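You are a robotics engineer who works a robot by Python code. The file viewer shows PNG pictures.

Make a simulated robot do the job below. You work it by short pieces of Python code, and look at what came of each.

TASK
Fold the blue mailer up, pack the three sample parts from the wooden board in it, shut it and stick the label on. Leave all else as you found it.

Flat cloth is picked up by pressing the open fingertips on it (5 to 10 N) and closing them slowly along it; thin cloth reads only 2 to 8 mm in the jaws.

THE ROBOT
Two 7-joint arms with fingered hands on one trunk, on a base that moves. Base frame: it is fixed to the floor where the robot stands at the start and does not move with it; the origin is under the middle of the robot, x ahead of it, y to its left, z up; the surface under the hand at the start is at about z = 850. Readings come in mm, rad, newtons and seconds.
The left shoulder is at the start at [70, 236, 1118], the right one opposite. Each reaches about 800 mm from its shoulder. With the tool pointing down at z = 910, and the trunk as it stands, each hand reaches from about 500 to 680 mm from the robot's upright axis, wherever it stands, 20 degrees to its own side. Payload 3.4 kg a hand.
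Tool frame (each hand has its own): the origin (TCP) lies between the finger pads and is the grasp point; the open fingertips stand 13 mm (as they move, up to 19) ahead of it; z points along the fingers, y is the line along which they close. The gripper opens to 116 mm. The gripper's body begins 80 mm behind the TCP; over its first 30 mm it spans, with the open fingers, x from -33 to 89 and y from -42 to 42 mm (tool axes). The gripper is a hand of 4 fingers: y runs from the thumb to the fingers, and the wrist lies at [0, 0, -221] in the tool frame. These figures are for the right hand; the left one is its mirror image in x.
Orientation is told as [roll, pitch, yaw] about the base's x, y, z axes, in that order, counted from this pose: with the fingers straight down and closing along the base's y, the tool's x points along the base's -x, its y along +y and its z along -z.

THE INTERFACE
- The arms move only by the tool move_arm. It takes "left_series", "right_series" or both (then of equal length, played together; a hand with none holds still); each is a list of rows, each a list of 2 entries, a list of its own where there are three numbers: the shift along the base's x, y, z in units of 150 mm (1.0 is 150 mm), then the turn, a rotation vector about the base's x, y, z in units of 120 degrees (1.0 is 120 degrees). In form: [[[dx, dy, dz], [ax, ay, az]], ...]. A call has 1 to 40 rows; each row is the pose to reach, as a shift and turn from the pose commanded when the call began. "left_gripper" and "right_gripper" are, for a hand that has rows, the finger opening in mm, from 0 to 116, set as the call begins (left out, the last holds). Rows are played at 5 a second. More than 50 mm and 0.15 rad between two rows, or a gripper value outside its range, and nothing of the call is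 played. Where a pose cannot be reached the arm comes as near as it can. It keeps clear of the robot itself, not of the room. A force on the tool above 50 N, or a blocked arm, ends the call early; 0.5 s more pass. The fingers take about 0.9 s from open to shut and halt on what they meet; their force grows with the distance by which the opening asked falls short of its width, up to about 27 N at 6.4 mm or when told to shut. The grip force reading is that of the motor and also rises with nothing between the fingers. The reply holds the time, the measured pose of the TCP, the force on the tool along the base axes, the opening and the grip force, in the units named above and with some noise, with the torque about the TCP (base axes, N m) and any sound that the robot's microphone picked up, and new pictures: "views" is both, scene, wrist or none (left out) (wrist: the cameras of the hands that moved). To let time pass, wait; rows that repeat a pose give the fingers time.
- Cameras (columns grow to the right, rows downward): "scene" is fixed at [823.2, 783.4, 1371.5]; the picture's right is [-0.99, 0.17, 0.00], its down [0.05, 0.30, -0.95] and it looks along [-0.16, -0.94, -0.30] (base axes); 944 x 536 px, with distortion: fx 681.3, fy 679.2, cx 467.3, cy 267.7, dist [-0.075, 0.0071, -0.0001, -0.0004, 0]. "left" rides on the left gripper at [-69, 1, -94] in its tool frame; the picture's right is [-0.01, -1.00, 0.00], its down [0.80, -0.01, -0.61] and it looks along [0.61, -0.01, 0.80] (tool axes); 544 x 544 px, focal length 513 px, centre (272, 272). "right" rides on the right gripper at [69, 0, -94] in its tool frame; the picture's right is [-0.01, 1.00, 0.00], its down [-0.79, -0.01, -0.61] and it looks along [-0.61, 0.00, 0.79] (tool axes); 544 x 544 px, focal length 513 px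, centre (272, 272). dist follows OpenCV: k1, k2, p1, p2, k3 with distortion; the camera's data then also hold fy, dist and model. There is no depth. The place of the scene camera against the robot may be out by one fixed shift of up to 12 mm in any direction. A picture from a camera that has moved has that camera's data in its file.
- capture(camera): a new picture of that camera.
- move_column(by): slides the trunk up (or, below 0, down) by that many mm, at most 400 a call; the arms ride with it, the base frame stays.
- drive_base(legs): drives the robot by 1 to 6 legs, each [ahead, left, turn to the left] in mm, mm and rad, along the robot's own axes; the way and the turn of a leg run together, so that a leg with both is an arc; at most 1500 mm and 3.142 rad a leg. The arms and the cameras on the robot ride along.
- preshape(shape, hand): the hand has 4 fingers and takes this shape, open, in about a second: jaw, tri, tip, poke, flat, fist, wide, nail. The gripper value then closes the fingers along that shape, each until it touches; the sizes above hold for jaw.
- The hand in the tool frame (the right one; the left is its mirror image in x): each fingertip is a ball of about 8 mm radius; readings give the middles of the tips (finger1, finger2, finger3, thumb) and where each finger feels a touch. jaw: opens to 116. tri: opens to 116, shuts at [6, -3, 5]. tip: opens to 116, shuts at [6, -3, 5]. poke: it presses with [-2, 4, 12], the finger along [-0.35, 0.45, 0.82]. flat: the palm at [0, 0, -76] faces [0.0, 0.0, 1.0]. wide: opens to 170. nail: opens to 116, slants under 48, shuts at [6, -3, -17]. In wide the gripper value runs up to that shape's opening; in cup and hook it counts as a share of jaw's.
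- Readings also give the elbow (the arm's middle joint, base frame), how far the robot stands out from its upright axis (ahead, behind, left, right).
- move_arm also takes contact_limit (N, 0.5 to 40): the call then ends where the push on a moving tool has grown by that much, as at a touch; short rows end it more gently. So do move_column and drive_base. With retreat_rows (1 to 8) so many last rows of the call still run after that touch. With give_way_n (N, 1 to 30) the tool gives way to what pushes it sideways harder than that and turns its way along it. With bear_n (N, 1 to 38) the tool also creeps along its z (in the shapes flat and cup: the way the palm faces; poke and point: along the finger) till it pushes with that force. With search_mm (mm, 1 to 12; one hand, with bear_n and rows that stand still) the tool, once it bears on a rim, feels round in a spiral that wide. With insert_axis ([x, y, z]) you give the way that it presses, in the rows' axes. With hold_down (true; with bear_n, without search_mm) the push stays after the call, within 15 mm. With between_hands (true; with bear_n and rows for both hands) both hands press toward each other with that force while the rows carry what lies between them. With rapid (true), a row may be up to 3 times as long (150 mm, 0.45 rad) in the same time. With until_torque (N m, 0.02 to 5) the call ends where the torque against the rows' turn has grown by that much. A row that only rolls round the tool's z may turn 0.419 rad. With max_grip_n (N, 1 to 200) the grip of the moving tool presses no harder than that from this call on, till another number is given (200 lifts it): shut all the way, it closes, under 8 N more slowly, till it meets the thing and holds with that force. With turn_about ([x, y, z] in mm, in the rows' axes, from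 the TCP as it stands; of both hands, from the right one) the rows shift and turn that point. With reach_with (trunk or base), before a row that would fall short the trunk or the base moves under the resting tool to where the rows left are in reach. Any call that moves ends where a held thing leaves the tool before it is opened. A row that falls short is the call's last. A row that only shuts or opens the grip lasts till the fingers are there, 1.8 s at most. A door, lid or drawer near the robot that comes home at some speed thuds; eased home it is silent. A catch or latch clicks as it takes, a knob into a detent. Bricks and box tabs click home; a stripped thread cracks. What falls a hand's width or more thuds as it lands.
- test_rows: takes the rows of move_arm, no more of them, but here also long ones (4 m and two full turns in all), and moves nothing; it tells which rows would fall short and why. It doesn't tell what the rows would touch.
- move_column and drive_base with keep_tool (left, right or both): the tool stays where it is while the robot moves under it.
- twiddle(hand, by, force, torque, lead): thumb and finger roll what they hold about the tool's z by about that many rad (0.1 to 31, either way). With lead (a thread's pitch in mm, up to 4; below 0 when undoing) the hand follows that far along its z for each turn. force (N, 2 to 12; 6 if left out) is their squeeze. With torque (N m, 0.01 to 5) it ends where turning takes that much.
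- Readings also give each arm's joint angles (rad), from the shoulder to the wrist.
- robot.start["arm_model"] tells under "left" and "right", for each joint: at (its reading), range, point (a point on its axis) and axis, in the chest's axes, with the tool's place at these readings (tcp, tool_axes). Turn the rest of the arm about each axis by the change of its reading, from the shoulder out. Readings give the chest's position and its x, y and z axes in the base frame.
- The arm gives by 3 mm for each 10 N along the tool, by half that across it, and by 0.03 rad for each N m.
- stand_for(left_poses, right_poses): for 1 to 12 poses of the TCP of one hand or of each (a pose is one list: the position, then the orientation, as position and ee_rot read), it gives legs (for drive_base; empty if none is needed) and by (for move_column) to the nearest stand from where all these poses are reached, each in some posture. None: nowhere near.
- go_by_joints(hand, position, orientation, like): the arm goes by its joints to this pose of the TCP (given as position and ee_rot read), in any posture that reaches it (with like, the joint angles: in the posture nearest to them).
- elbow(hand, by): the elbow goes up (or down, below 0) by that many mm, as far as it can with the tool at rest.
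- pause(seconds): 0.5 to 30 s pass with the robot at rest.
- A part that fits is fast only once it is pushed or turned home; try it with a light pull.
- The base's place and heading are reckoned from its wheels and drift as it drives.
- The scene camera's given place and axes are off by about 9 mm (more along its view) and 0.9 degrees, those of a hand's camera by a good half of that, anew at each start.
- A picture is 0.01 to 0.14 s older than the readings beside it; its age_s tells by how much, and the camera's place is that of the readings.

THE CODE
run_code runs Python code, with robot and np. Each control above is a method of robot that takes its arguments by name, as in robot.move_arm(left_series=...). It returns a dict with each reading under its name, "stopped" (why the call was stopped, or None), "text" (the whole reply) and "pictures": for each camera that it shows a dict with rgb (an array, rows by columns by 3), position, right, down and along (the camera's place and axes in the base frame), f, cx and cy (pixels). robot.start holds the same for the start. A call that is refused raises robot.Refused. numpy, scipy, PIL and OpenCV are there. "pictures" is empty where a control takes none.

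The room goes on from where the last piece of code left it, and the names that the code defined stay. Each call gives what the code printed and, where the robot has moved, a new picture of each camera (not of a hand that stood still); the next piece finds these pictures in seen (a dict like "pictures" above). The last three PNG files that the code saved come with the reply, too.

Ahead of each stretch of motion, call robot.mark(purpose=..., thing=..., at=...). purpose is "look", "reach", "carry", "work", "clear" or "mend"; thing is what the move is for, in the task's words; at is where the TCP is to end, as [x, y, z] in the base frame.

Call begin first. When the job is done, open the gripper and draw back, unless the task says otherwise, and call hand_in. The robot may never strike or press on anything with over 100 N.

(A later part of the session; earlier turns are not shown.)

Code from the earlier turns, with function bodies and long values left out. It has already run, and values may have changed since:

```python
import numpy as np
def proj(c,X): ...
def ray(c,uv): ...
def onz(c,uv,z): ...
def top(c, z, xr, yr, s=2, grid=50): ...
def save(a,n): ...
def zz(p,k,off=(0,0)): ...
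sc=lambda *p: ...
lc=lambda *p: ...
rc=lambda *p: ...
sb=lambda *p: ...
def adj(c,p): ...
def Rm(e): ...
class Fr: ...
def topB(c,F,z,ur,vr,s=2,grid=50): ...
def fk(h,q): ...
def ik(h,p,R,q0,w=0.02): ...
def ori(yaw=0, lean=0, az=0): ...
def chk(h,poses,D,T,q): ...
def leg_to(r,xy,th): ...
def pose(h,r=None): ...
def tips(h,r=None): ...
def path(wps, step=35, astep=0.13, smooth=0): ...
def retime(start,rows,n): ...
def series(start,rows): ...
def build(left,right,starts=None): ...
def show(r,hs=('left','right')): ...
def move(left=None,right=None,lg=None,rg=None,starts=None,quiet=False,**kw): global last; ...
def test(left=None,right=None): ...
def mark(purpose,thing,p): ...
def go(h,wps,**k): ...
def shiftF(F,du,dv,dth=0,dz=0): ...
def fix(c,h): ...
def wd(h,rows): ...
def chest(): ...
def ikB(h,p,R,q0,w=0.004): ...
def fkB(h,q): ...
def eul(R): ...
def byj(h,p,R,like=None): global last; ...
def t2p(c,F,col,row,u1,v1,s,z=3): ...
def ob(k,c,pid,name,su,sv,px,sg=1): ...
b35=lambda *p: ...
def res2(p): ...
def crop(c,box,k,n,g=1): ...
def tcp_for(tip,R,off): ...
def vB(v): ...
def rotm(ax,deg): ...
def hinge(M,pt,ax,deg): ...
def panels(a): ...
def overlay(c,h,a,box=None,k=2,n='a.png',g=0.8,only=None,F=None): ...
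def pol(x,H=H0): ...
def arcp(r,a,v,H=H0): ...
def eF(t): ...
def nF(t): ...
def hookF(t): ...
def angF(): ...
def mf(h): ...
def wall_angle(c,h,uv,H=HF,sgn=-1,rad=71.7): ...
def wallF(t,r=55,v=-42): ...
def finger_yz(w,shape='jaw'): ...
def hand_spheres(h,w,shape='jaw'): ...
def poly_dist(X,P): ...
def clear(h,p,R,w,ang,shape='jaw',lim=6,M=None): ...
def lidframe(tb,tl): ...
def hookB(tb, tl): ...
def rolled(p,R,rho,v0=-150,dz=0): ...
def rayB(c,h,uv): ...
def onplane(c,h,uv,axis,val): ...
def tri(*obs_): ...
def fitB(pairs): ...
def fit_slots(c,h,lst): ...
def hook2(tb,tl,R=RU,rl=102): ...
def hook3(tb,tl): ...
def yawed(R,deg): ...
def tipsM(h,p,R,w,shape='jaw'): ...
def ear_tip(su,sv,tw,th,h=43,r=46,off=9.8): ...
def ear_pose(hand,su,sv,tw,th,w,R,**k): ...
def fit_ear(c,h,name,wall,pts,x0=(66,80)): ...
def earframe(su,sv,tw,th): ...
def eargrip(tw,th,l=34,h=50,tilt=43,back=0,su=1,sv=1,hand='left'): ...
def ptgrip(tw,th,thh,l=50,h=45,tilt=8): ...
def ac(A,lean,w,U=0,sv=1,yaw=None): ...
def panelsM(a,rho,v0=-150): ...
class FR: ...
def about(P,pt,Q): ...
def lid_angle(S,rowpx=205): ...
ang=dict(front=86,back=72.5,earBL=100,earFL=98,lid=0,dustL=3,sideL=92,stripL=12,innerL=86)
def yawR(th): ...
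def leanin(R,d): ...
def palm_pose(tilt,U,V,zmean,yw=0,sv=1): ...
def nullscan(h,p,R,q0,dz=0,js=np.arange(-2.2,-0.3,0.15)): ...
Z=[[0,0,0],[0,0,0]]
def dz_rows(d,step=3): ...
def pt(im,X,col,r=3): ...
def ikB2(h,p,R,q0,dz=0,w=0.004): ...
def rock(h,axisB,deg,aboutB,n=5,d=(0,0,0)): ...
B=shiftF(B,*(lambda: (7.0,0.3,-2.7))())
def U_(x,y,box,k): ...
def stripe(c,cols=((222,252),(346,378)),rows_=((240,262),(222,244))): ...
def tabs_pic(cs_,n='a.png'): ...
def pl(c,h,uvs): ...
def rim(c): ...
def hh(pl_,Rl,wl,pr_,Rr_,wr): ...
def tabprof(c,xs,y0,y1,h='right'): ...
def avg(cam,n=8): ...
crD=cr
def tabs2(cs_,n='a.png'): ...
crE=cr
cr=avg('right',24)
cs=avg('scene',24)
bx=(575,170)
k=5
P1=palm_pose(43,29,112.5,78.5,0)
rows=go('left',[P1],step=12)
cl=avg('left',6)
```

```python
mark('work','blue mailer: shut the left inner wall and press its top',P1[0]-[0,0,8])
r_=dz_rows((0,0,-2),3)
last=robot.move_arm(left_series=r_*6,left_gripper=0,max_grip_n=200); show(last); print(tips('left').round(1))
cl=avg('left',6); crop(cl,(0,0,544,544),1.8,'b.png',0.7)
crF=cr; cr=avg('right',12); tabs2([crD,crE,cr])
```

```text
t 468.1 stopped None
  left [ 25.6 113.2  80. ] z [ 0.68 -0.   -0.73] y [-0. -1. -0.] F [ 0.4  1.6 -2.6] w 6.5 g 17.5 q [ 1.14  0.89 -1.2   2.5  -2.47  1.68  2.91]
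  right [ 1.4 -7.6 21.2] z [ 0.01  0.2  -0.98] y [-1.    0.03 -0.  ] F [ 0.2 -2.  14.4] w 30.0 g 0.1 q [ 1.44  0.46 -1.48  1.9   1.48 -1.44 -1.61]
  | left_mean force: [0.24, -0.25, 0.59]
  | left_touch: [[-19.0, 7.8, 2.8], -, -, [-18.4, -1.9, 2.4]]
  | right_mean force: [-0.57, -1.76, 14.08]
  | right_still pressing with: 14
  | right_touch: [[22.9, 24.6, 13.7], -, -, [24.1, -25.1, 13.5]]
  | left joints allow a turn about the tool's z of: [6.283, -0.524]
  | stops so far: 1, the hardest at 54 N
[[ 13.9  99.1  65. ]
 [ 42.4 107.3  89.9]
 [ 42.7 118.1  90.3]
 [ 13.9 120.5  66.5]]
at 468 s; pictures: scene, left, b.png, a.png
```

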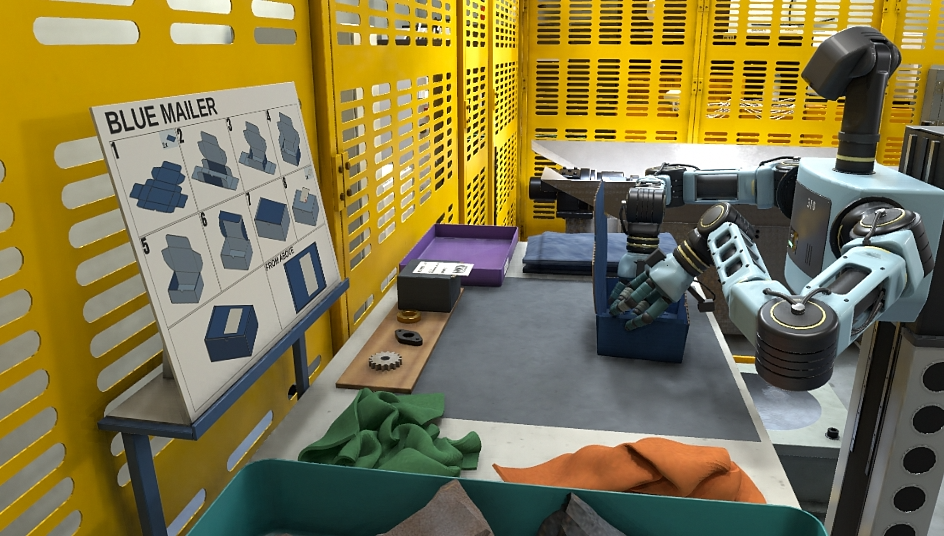

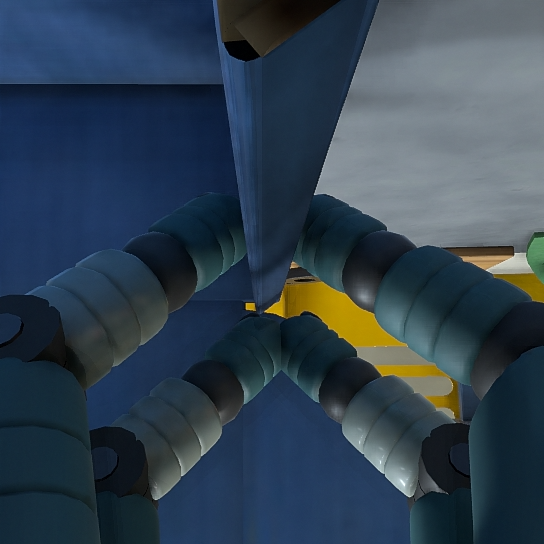

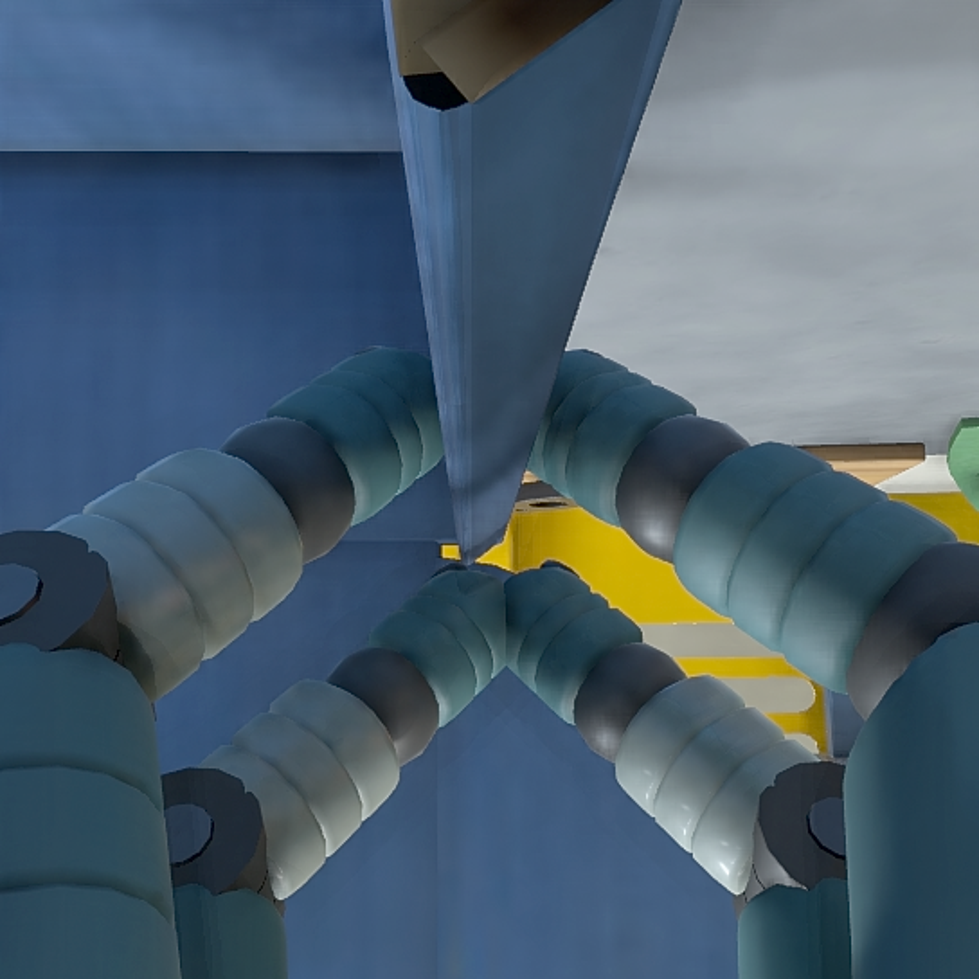

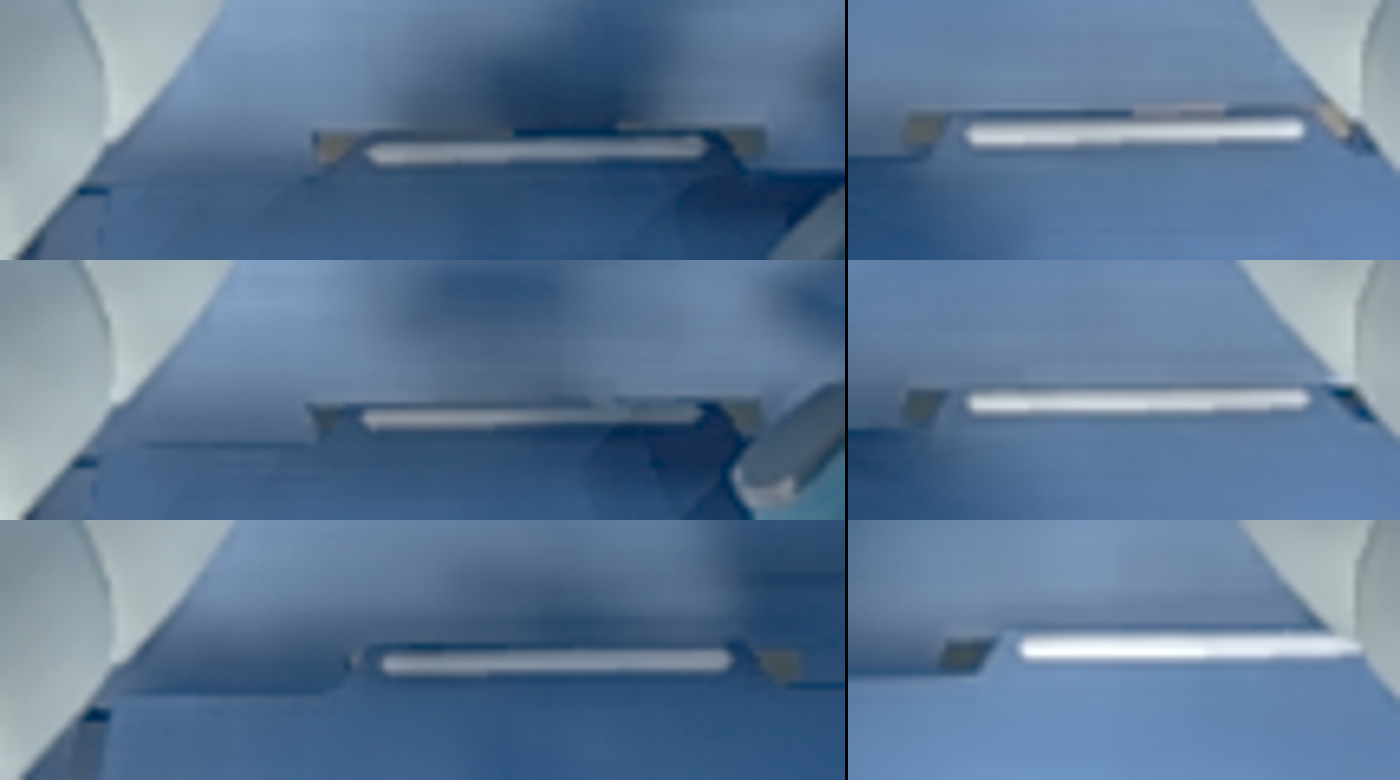

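```python
last=robot.move_arm(left_series=dz_rows((0,0,-8),2),contact_limit=20); show(last); print(tips('left').round(1))
cl=avg('left',6); crop(cl,(130,0,420,340),2.8,'b.png',0.6)
crG=cr; cr=avg('right',12); tabs2([crD,crG,cr])
```

```text
t 469.5 stopped None
  left [ 26.5 111.8  77.7] z [ 0.69 -0.   -0.73] y [-0. -1. -0.] F [ 1.5  3.7 10.2] w 5.7 g 26.9 q [ 1.13  0.89 -1.21  2.5  -2.48  1.66  2.91]
  right [ 0.  -7.9 20.5] z [ 0.    0.2  -0.98] y [-1.    0.04  0.  ] F [ 0.1 -1.2 13.9] w 32.4 g 0.0 q [ 1.44  0.46 -1.48  1.89  1.48 -1.44 -1.61]
  | left_touch: [[-19.3, 7.0, 2.4], -, -, [-17.6, -2.3, 1.9]]
  | right_still pressing with: 14
  | right_touch: [[22.6, 23.4, 13.0], -, -, [22.5, -26.2, 13.0]]
  | left joints allow a turn about the tool's z of: [6.283, -0.524]
  | stops so far: 1, the hardest at 54 N
[[ 14.   99.8  62.8]
 [ 42.5 107.1  88.4]
 [ 42.5 115.9  88.1]
 [ 14.7 117.9  64.1]]
at 469 s; pictures: scene, b.png, a.png
```

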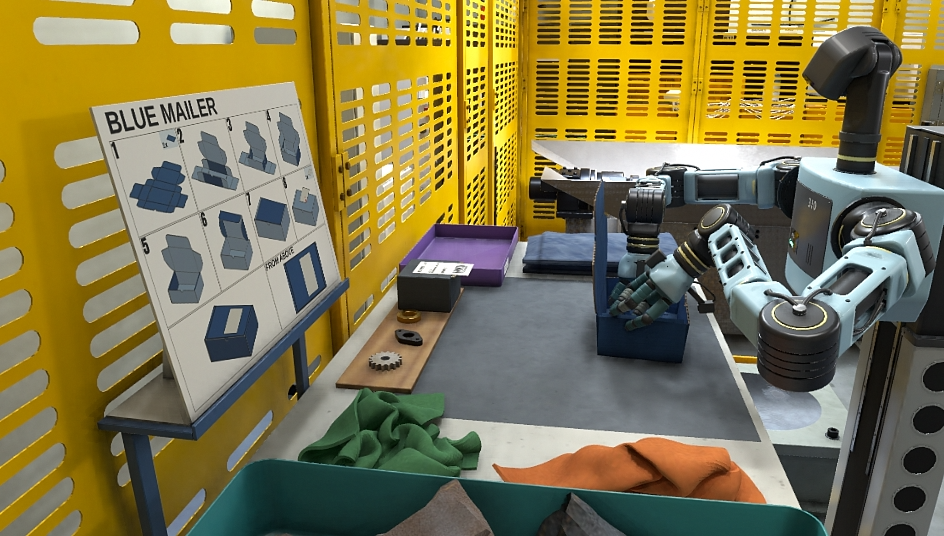

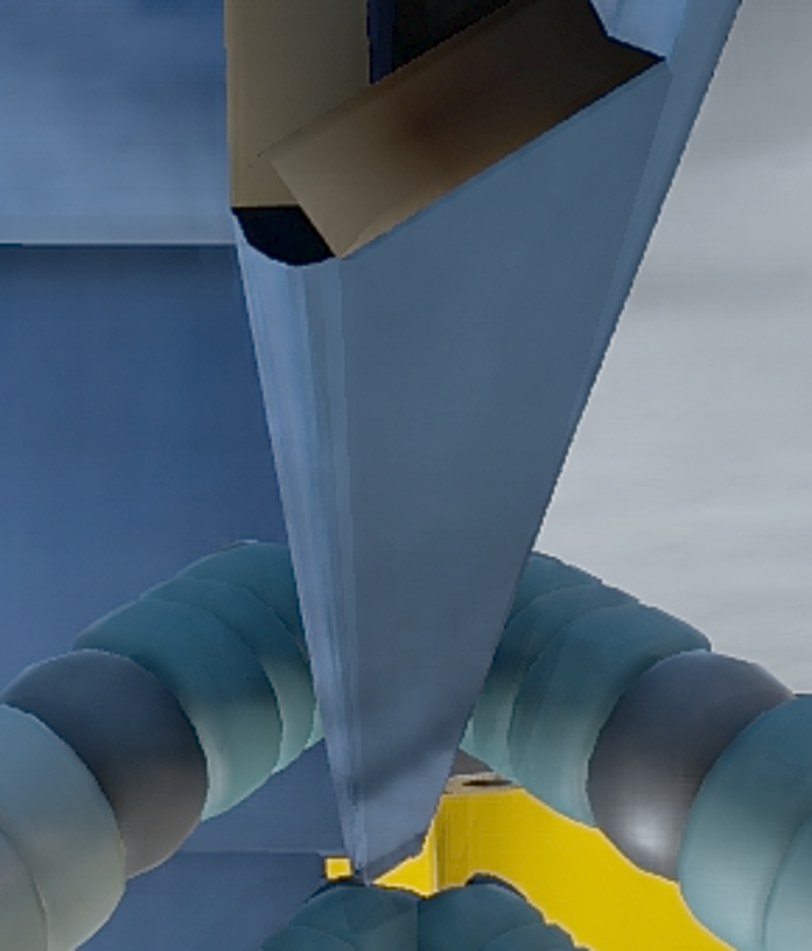

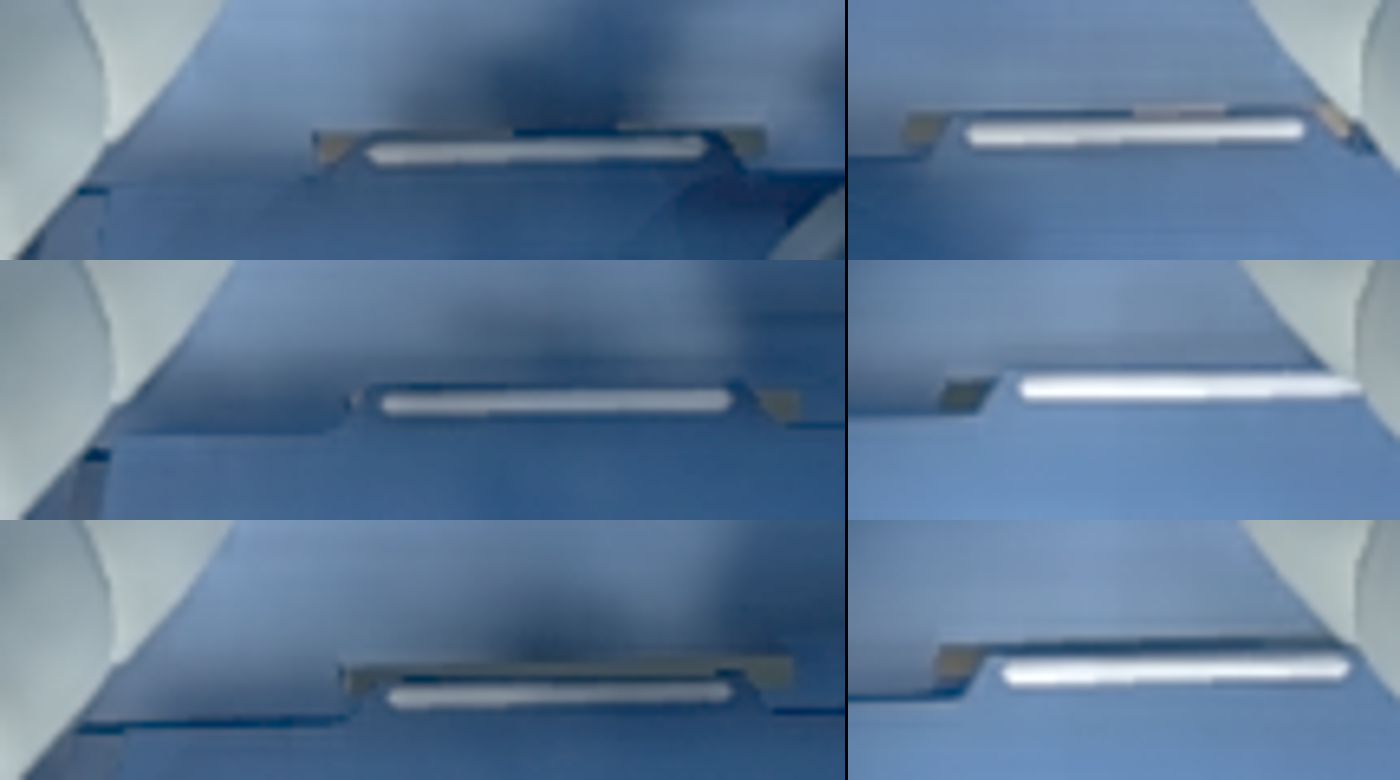

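```python
last=robot.move_arm(left_series=dz_rows((0,0,-18),2.5),contact_limit=28); show(last); print(tips('left').round(1))
cl=avg('left',6); crop(cl,(130,0,420,340),2.8,'b.png',0.6)
crH=cr; cr=avg('right',12); tabs2([crD,crH,cr])
```

```text
t 471.4 stopped stopped in row 7 (left hand): the force on the tool changed by as much as was asked; the commanded pose now lies on the row's line, as far along as the tool got
  left [ 26.9 111.9  77.1] z [ 0.69 -0.01 -0.72] y [-0.01 -1.    0.  ] F [-0.2  0.7  2.9] w 5.9 g 27.1 q [ 1.14  0.9  -1.22  2.51 -2.49  1.65  2.92]
  right [ 1.1 -8.  21. ] z [ 0.01  0.2  -0.98] y [-1.    0.04 -0.  ] F [ 1.7 -0.1 14.4] w 30.1 g 0.1 q [ 1.44  0.46 -1.48  1.89  1.48 -1.44 -1.61]
  | left_touch: [[-18.6, 6.2, 2.5], -, -, [-19.3, -1.9, 2.4]]
  | right_still pressing with: 14
  | right_touch: [[23.0, 25.7, 13.9], -, -, [24.0, -23.8, 14.2]]
  | left joints allow a turn about the tool's z of: [6.283, -0.524]
  | stops so far: 1, the hardest at 54 N
  | stopped in row 7 (left hand): the force on the tool changed by as much as was asked; the commanded pose now lies on the row's line, as far along as the tool got
[[ 14.5 100.4  62.9]
 [ 42.8 107.2  88. ]
 [ 42.7 116.   87.4]
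 [ 13.7 119.5  62.3]]
at 472 s; pictures: scene, b.png, a.png
```

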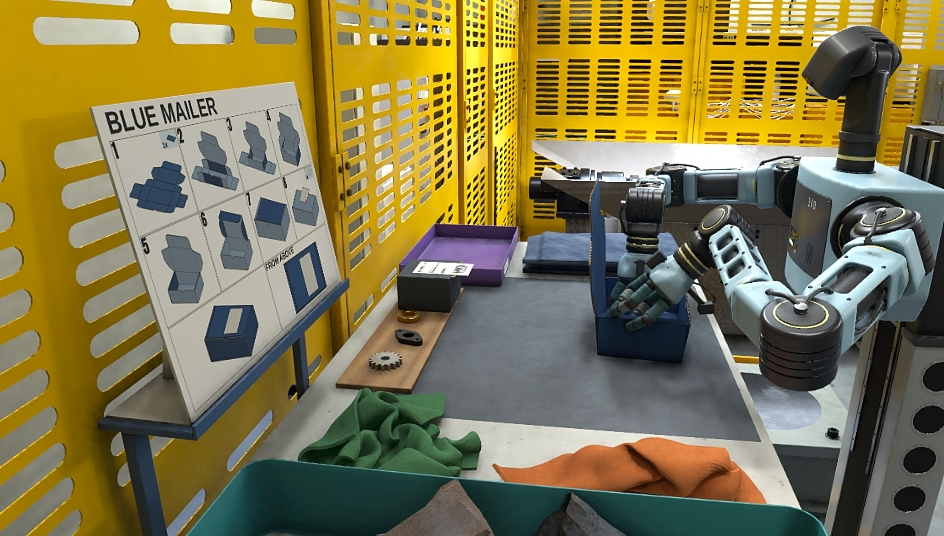

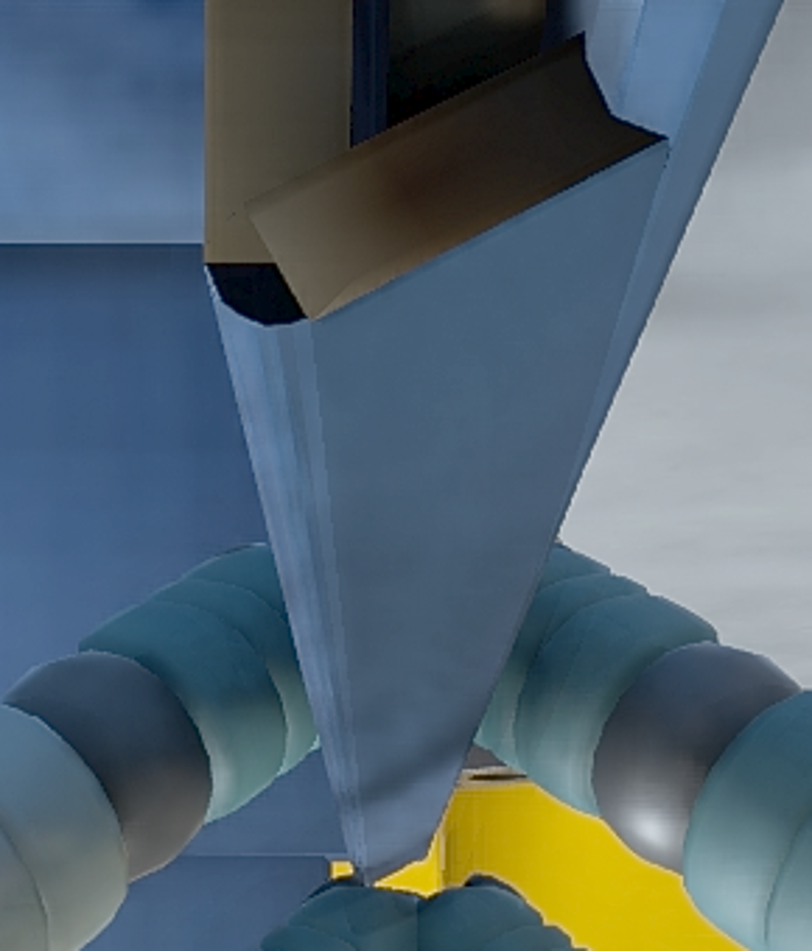

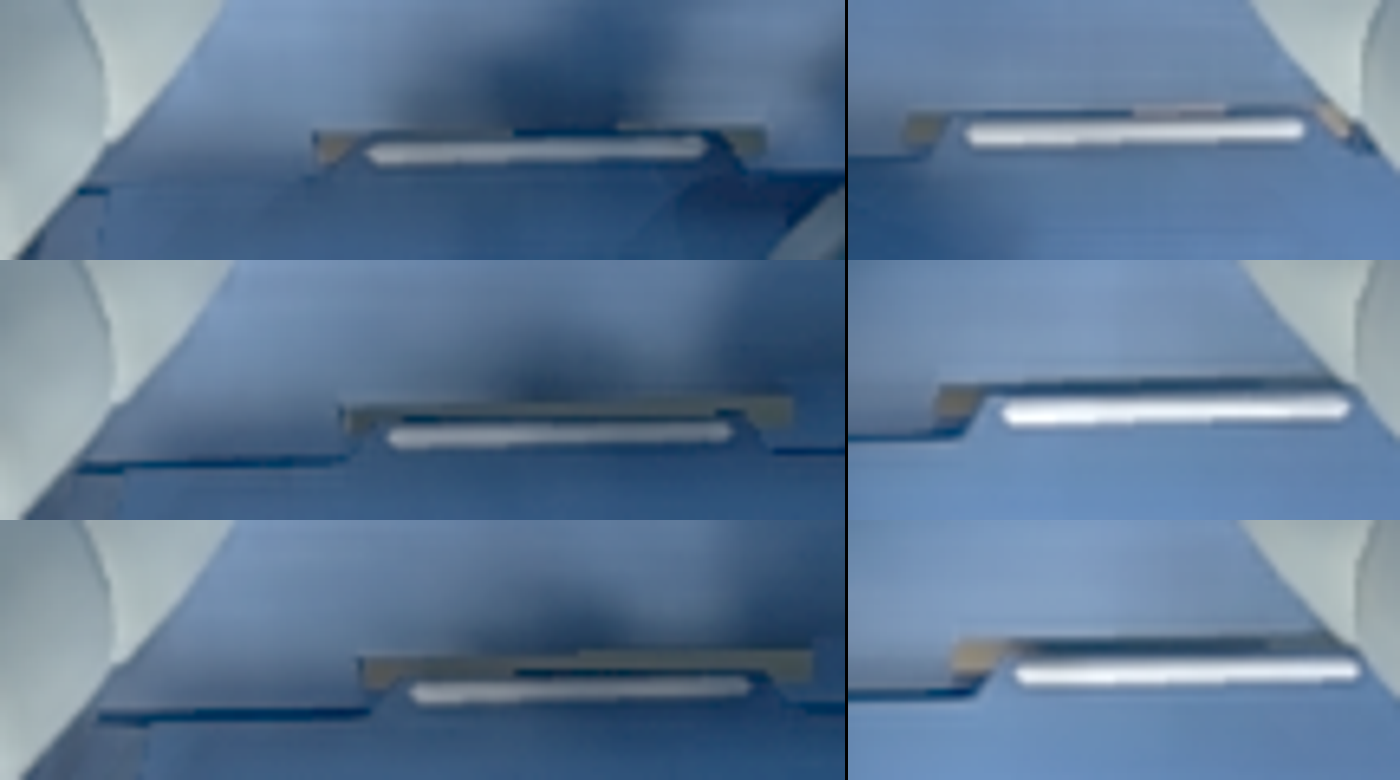

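```python
cs=avg('scene',24); crop(cs,(575,170,705,370),5,'b.png',0.6)
crop(cr,(0,0,544,544),1.8,'c.png',0.55)
for nm,uv in [('back base',(3,135)),('back base2',(30,195)),('back base3',(88,308)),('front base',(500,322)),('slotB back',(180,401)),('slotB front',(249,400))]:
    print(nm,onplane(cr,'right',[uv],2,2.2).round(1))
p,R=pose('right'); n,C,r=hand_spheres('right',34); X=p+C@R.T; i=np.argmax((X[:,0]+r)*(X[:,2]<150)); print(n[i],X[i],r[i])
```

```text
back base [[ 65.  -30.1   2.2]]
back base2 [[ 66.1 -12.    2.2]]
back base3 [[66.4 36.9  2.2]]
front base [[-72.6  51.6   2.2]]
slotB back [[ 48.  104.4   2.2]]
slotB front [[ 18.3 104.9   2.2]]
f3p [52.19853114  1.06326586 63.0372356 ] 11.0
at 472 s; pictures: b.png, c.png
```

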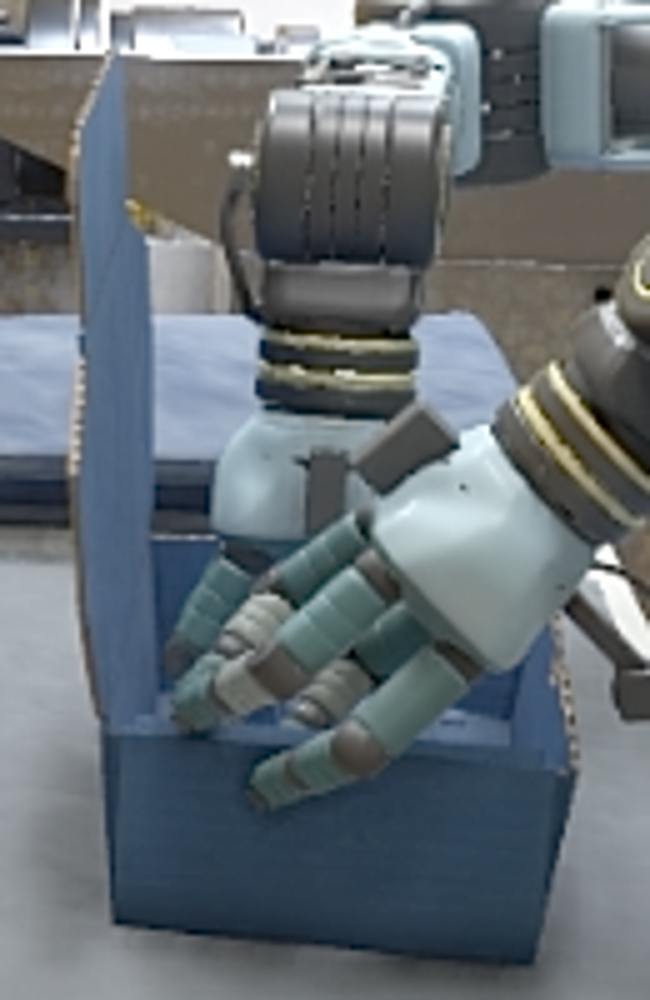

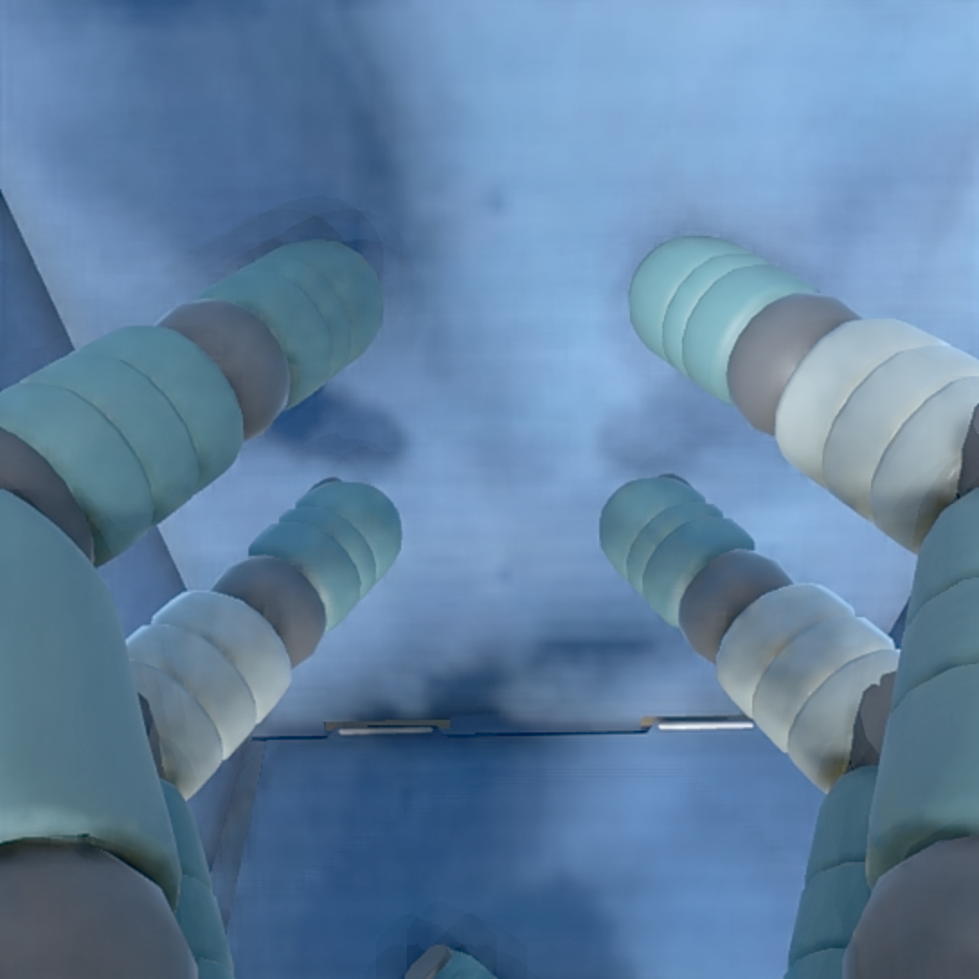

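```python
tabprof(cr,np.arange(370,405),392,412)
r_=dz_rows((0,0,-17),3)
last=robot.move_arm(left_series=[Z]+r_+[r_[-1]]*2,left_gripper=0,max_grip_n=10); show(last); print(tips('left').round(1),np.array(last['left_torque'])@B.R)
cl=avg('left',6); crop(cl,(130,0,420,340),2.8,'b.png',0.6)
crI=cr; cr=avg('right',12); tabs2([crD,crI,cr]); tabprof(cr,np.arange(370,405),390,412)
```

```text
stripe px 403.21 floor pt [-41.24 110.85   2.2 ] mm/px 0.946 cot 2.028
[[ 61  59  46  28  15   9   8  11  22  43  72 108 149 184 200 188 148  96  62  47  43  45  46  43  42  42  41  41  41]
 [118 111  91  65  47  38  37  43  57  80 108 142 180 214 229 220 187 143 118 112 115 121 124 122 121 121 121 121 121]]
t 473.5 stopped None
  left [ 26.6 111.5  74.9] z [ 0.7  -0.01 -0.71] y [-0.   -1.    0.01] F [ 7.2  3.  40.8] w 6.9 g 10.2 q [ 1.12  0.9  -1.24  2.51 -2.54  1.64  2.93]
  right [ 1.4 -7.7 21.7] z [ 0.01  0.2  -0.98] y [-1.    0.04 -0.  ] F [ 2.4  0.2 14.6] w 28.9 g 0.1 q [ 1.44  0.46 -1.48  1.89  1.48 -1.44 -1.62]
  | left_mean force: [8.09, -0.03, 39.75]
  | left_touch: [[-18.0, 6.6, 2.0], [14.8, 4.0, 10.8], -, [-18.3, -3.5, 2.2]]
  | right_mean force: [1.35, -1.09, 14.14]
  | right_still pressing with: 14
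  | right_touch: [[22.3, 25.3, 14.1], -, -, [23.4, -25.3, 12.9]]
  | left joints allow a turn about the tool's z of: [6.283, -0.524]
  | stops so far: 1, the hardest at 54 N
[[ 14.5  99.8  60.5]
 [ 41.3 107.3  86.5]
 [ 42.7 116.7  85.7]
 [ 16.3 120.8  60.2]] [-0.04798562 -0.41400167 -0.09      ]
stripe px 397.52 floor pt [-42.62 108.11   2.2 ] mm/px 0.928 cot 1.981
[[ 58  58  58  58  58  58  59  59  58  57  70  88 119 149 163 164 118  72  49  33  34  36  36  36  37  38  38  38  38]
 [126 126 125 125 124 123 123 122 116 111 116 127 153 177 189 190 149 108  92  82  87  94  96  98 101 104 105 106 108]]
at 474 s; pictures: scene, left, b.png, a.png
```

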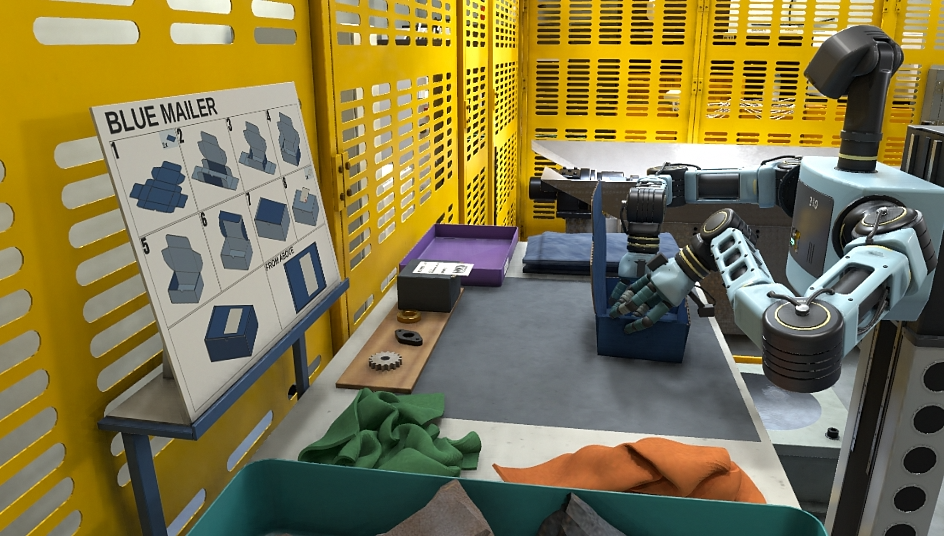

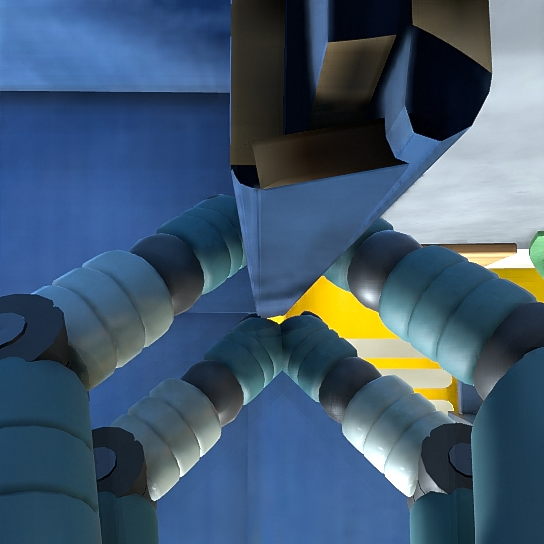

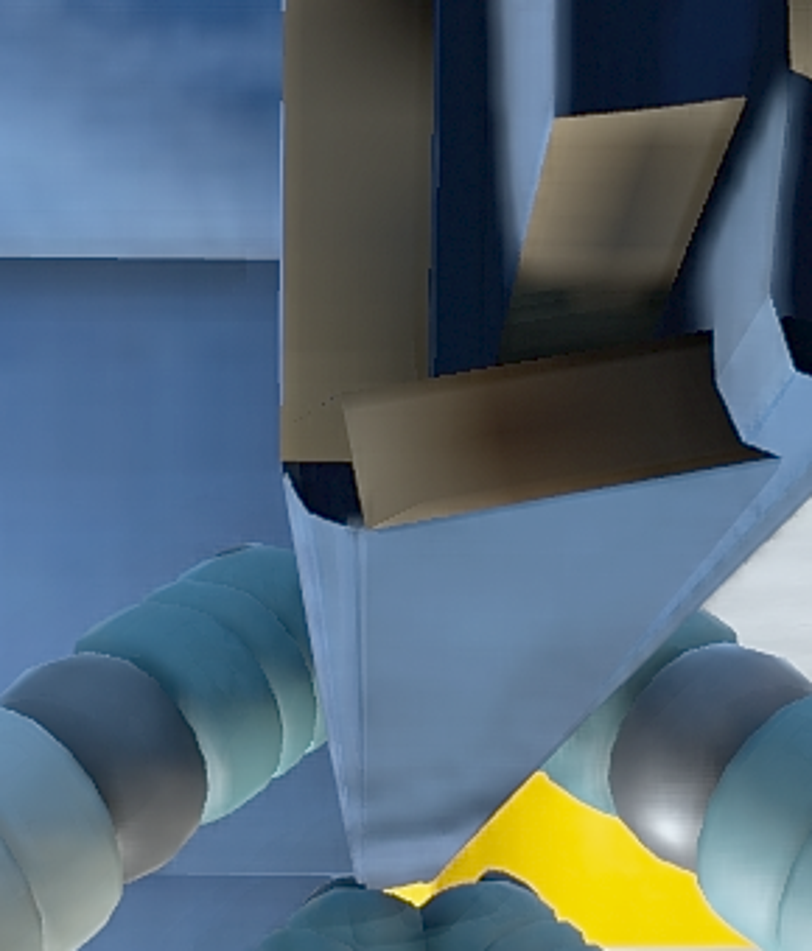

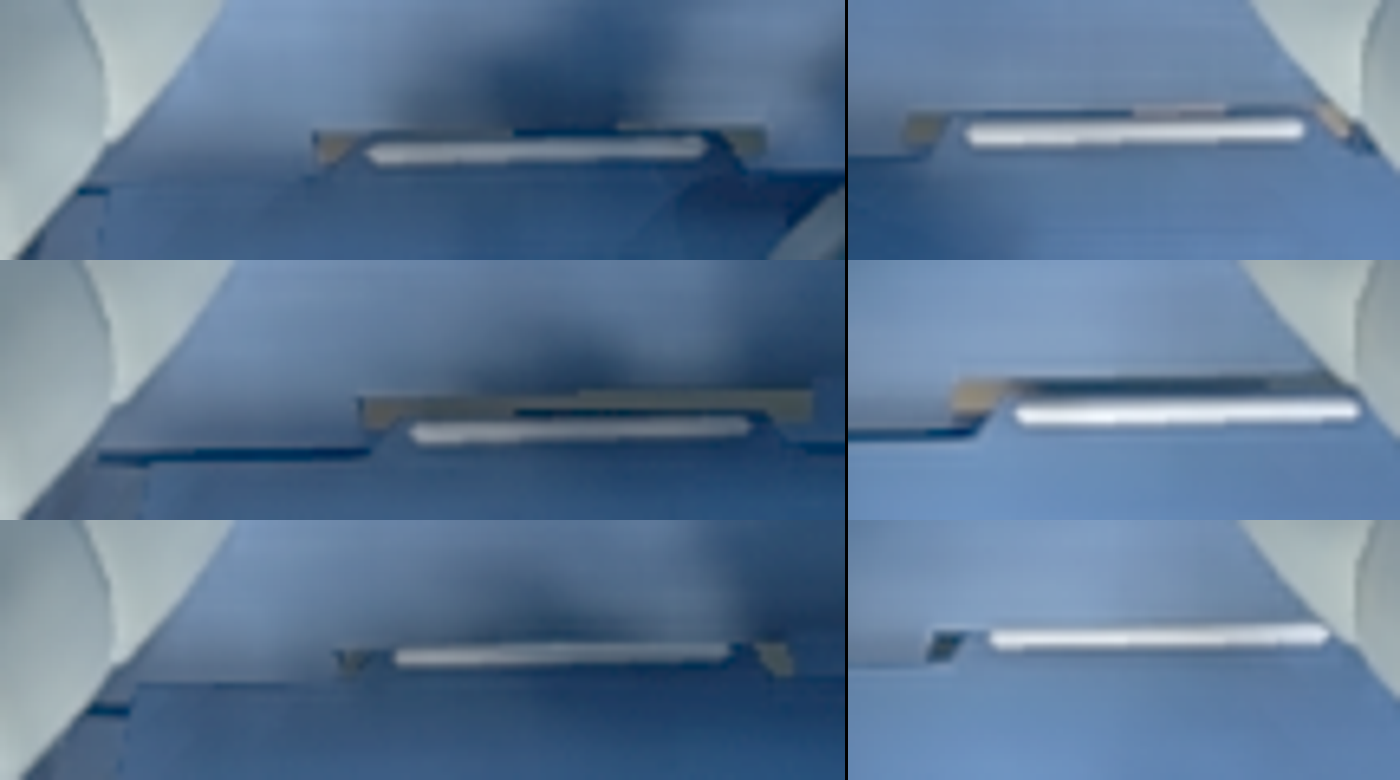

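```python
r_=dz_rows((0,0,-1.5),3)
last=robot.move_arm(left_series=r_*12,left_gripper=0,max_grip_n=17); show(last); print(tips('left').round(1),np.array(last['left_torque'])@B.R)
cl=avg('left',6); crop(cl,(200,0,520,340),2.8,'b.png',0.6)
crJ=cr; cr=avg('right',12); tabs2([crD,crJ,cr]); tabprof(cr,np.arange(370,405),390,412)
```

```text
t 476.5 stopped None
  left [ 26.7 111.3  74.6] z [ 0.71 -0.01 -0.71] y [-0.   -1.    0.01] F [ 6.1  1.3 41.8] w 7.0 g 16.8 q [ 1.11  0.9  -1.24  2.51 -2.54  1.63  2.93]
  right [ 0.1 -7.6 20.2] z [ 0.    0.2  -0.98] y [-1.    0.03  0.  ] F [ 2.5  1.  14.6] w 29.9 g 0.0 q [ 1.44  0.46 -1.48  1.89  1.48 -1.44 -1.62]
  | left_mean force: [5.78, -1.44, 41.77]
  | left_touch: [[-17.9, 5.2, 1.6], [15.9, 4.0, 9.0], -, [-17.8, -4.3, 3.0]]
  | right_mean force: [3.62, 0.13, 13.01]
  | right_still pressing with: 14
  | right_touch: [[22.7, 25.0, 12.6], -, -, [22.6, -22.6, 12.9]]
  | left joints allow a turn about the tool's z of: [6.283, -0.524]
  | heard: click, click
  | stops so far: 1, the hardest at 54 N
[[ 14.8 100.5  59.9]
 [ 41.4 107.2  86.2]
 [ 42.9 116.6  85.5]
 [ 16.6 120.7  59.8]] [-0.06402835 -0.37735974 -0.09      ]
stripe px 398.15 floor pt [-42.1  108.73   2.2 ] mm/px 0.932 cot 2.0
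[[ 60  60  60  60  60  61  60  58  58  62  75  98 132 161 178 171 129  85  55  39  38  39  40  41  40  39  39  39  39]
 [132 131 131 130 130 130 128 124 119 118 124 141 168 192 205 199 162 125 102  93  97 103 106 109 109 109 110 110 111]]
at 476 s; pictures: scene, b.png, a.png
```

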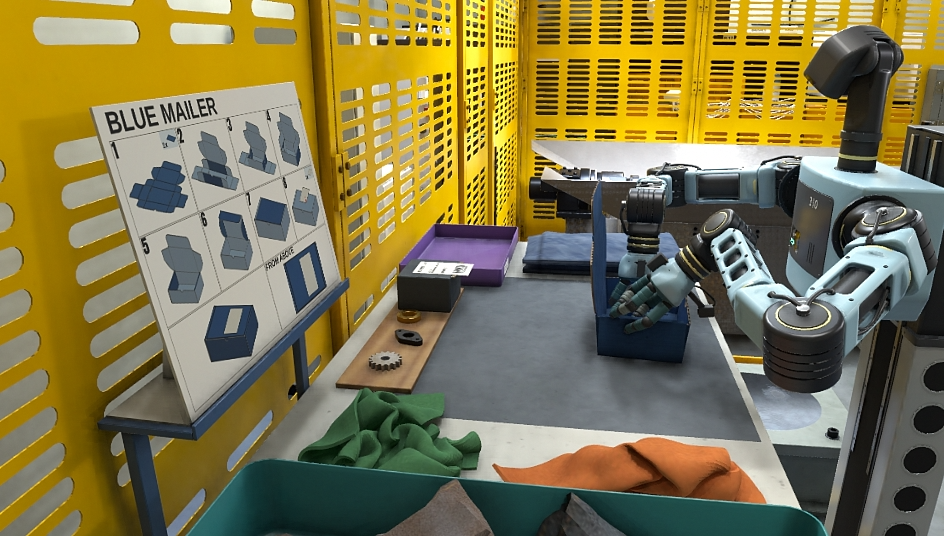

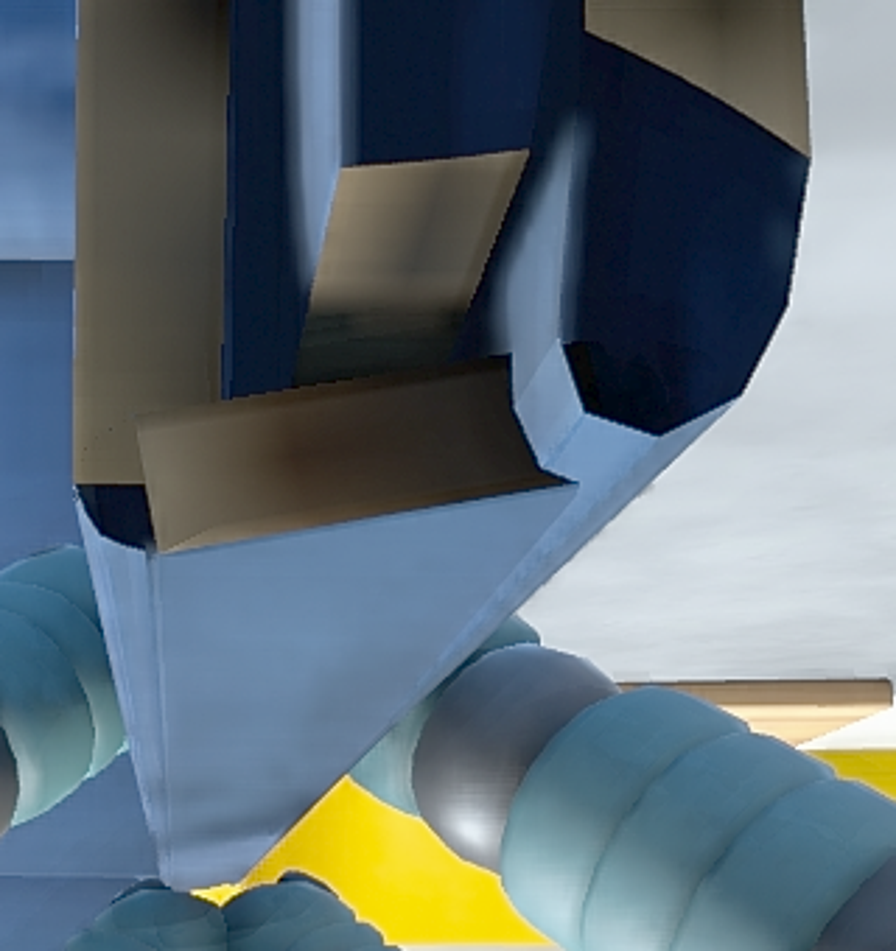

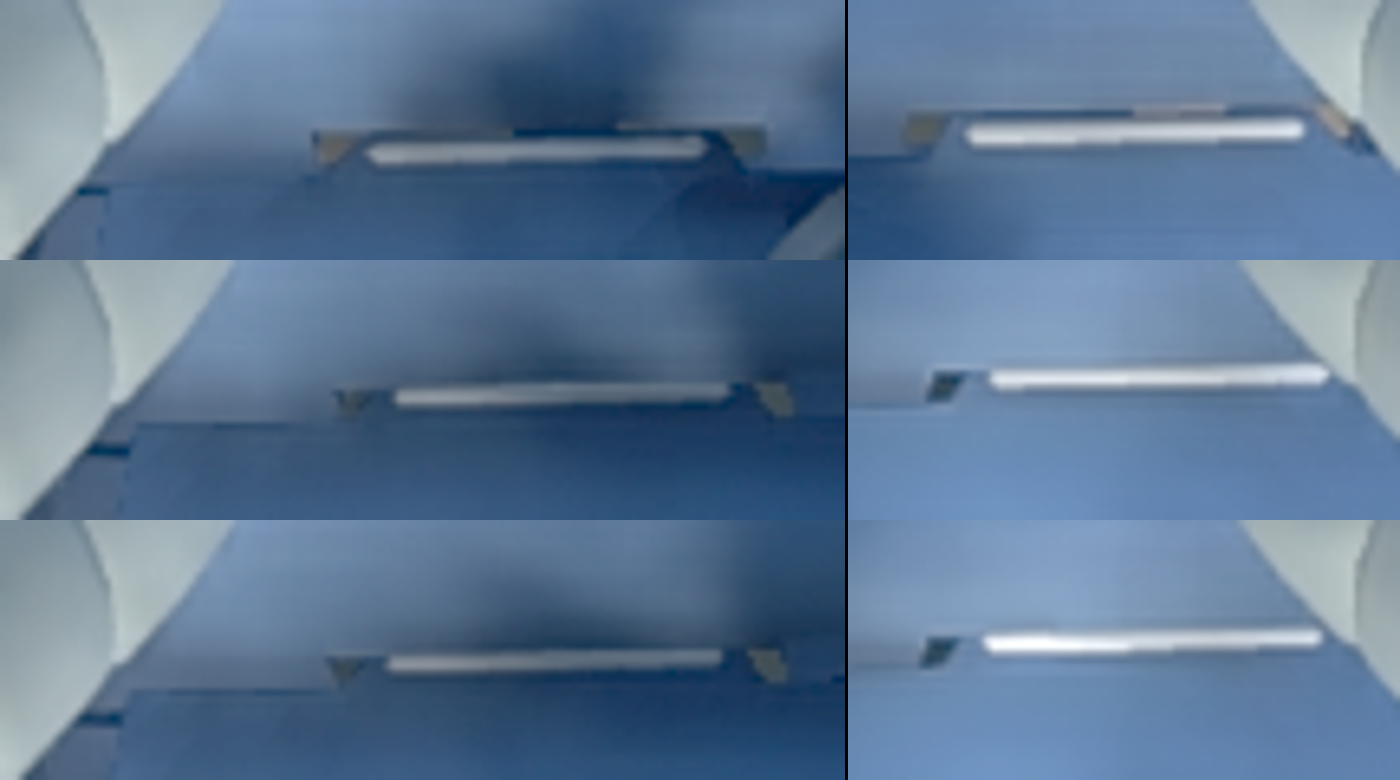

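```python
B=shiftF(B,-5,0,-0.7)
ang.update(stripL=80,innerL=100,front=85.5,back=85.5)
mark('clear','blue mailer: left wall',pose('left')[0]+[0,0,5])
r_=dz_rows((0,0,22),8)
last=robot.move_arm(left_series=r_+[r_[-1]]*2,left_gripper=26,max_grip_n=200); show(last); print(tips('left').round(1))
cl=avg('left',6); crop(cl,(0,0,544,544),1.8,'b.png',0.6)
crK=cr; cr=avg('right',12); tabs2([crK,cr])
```

```text
t 478.8 stopped None
  left [ 30.4 111.6  77.9] z [ 0.68  0.01 -0.73] y [ 0.01 -1.    0.  ] F [-0.1  0.5  0. ] w 25.2 g 0.0 q [ 1.13  0.88 -1.21  2.49 -2.48  1.67  2.91]
  right [ 5.3 -7.3 20.3] z [-0.    0.2  -0.98] y [-1.    0.02  0.01] F [-1.  -1.  14.2] w 30.8 g 0.0 q [ 1.44  0.46 -1.48  1.89  1.48 -1.44 -1.62]
  | left_mean force: [0.17, 0.0, 0.12]
  | right_mean force: [-0.54, -0.62, 14.13]
  | right_still pressing with: 14
  | right_touch: [[22.9, 25.0, 13.9], -, -, [23.5, -24.5, 12.7]]
  | left joints allow a turn about the tool's z of: [6.283, -0.524]
  | stops so far: 1, the hardest at 54 N
[[ 19.5  90.5  61.6]
 [ 47.8  91.   87.1]
 [ 48.  133.5  85.8]
 [ 19.1 132.6  60.9]]
at 479 s; pictures: scene, left, b.png, a.png
```

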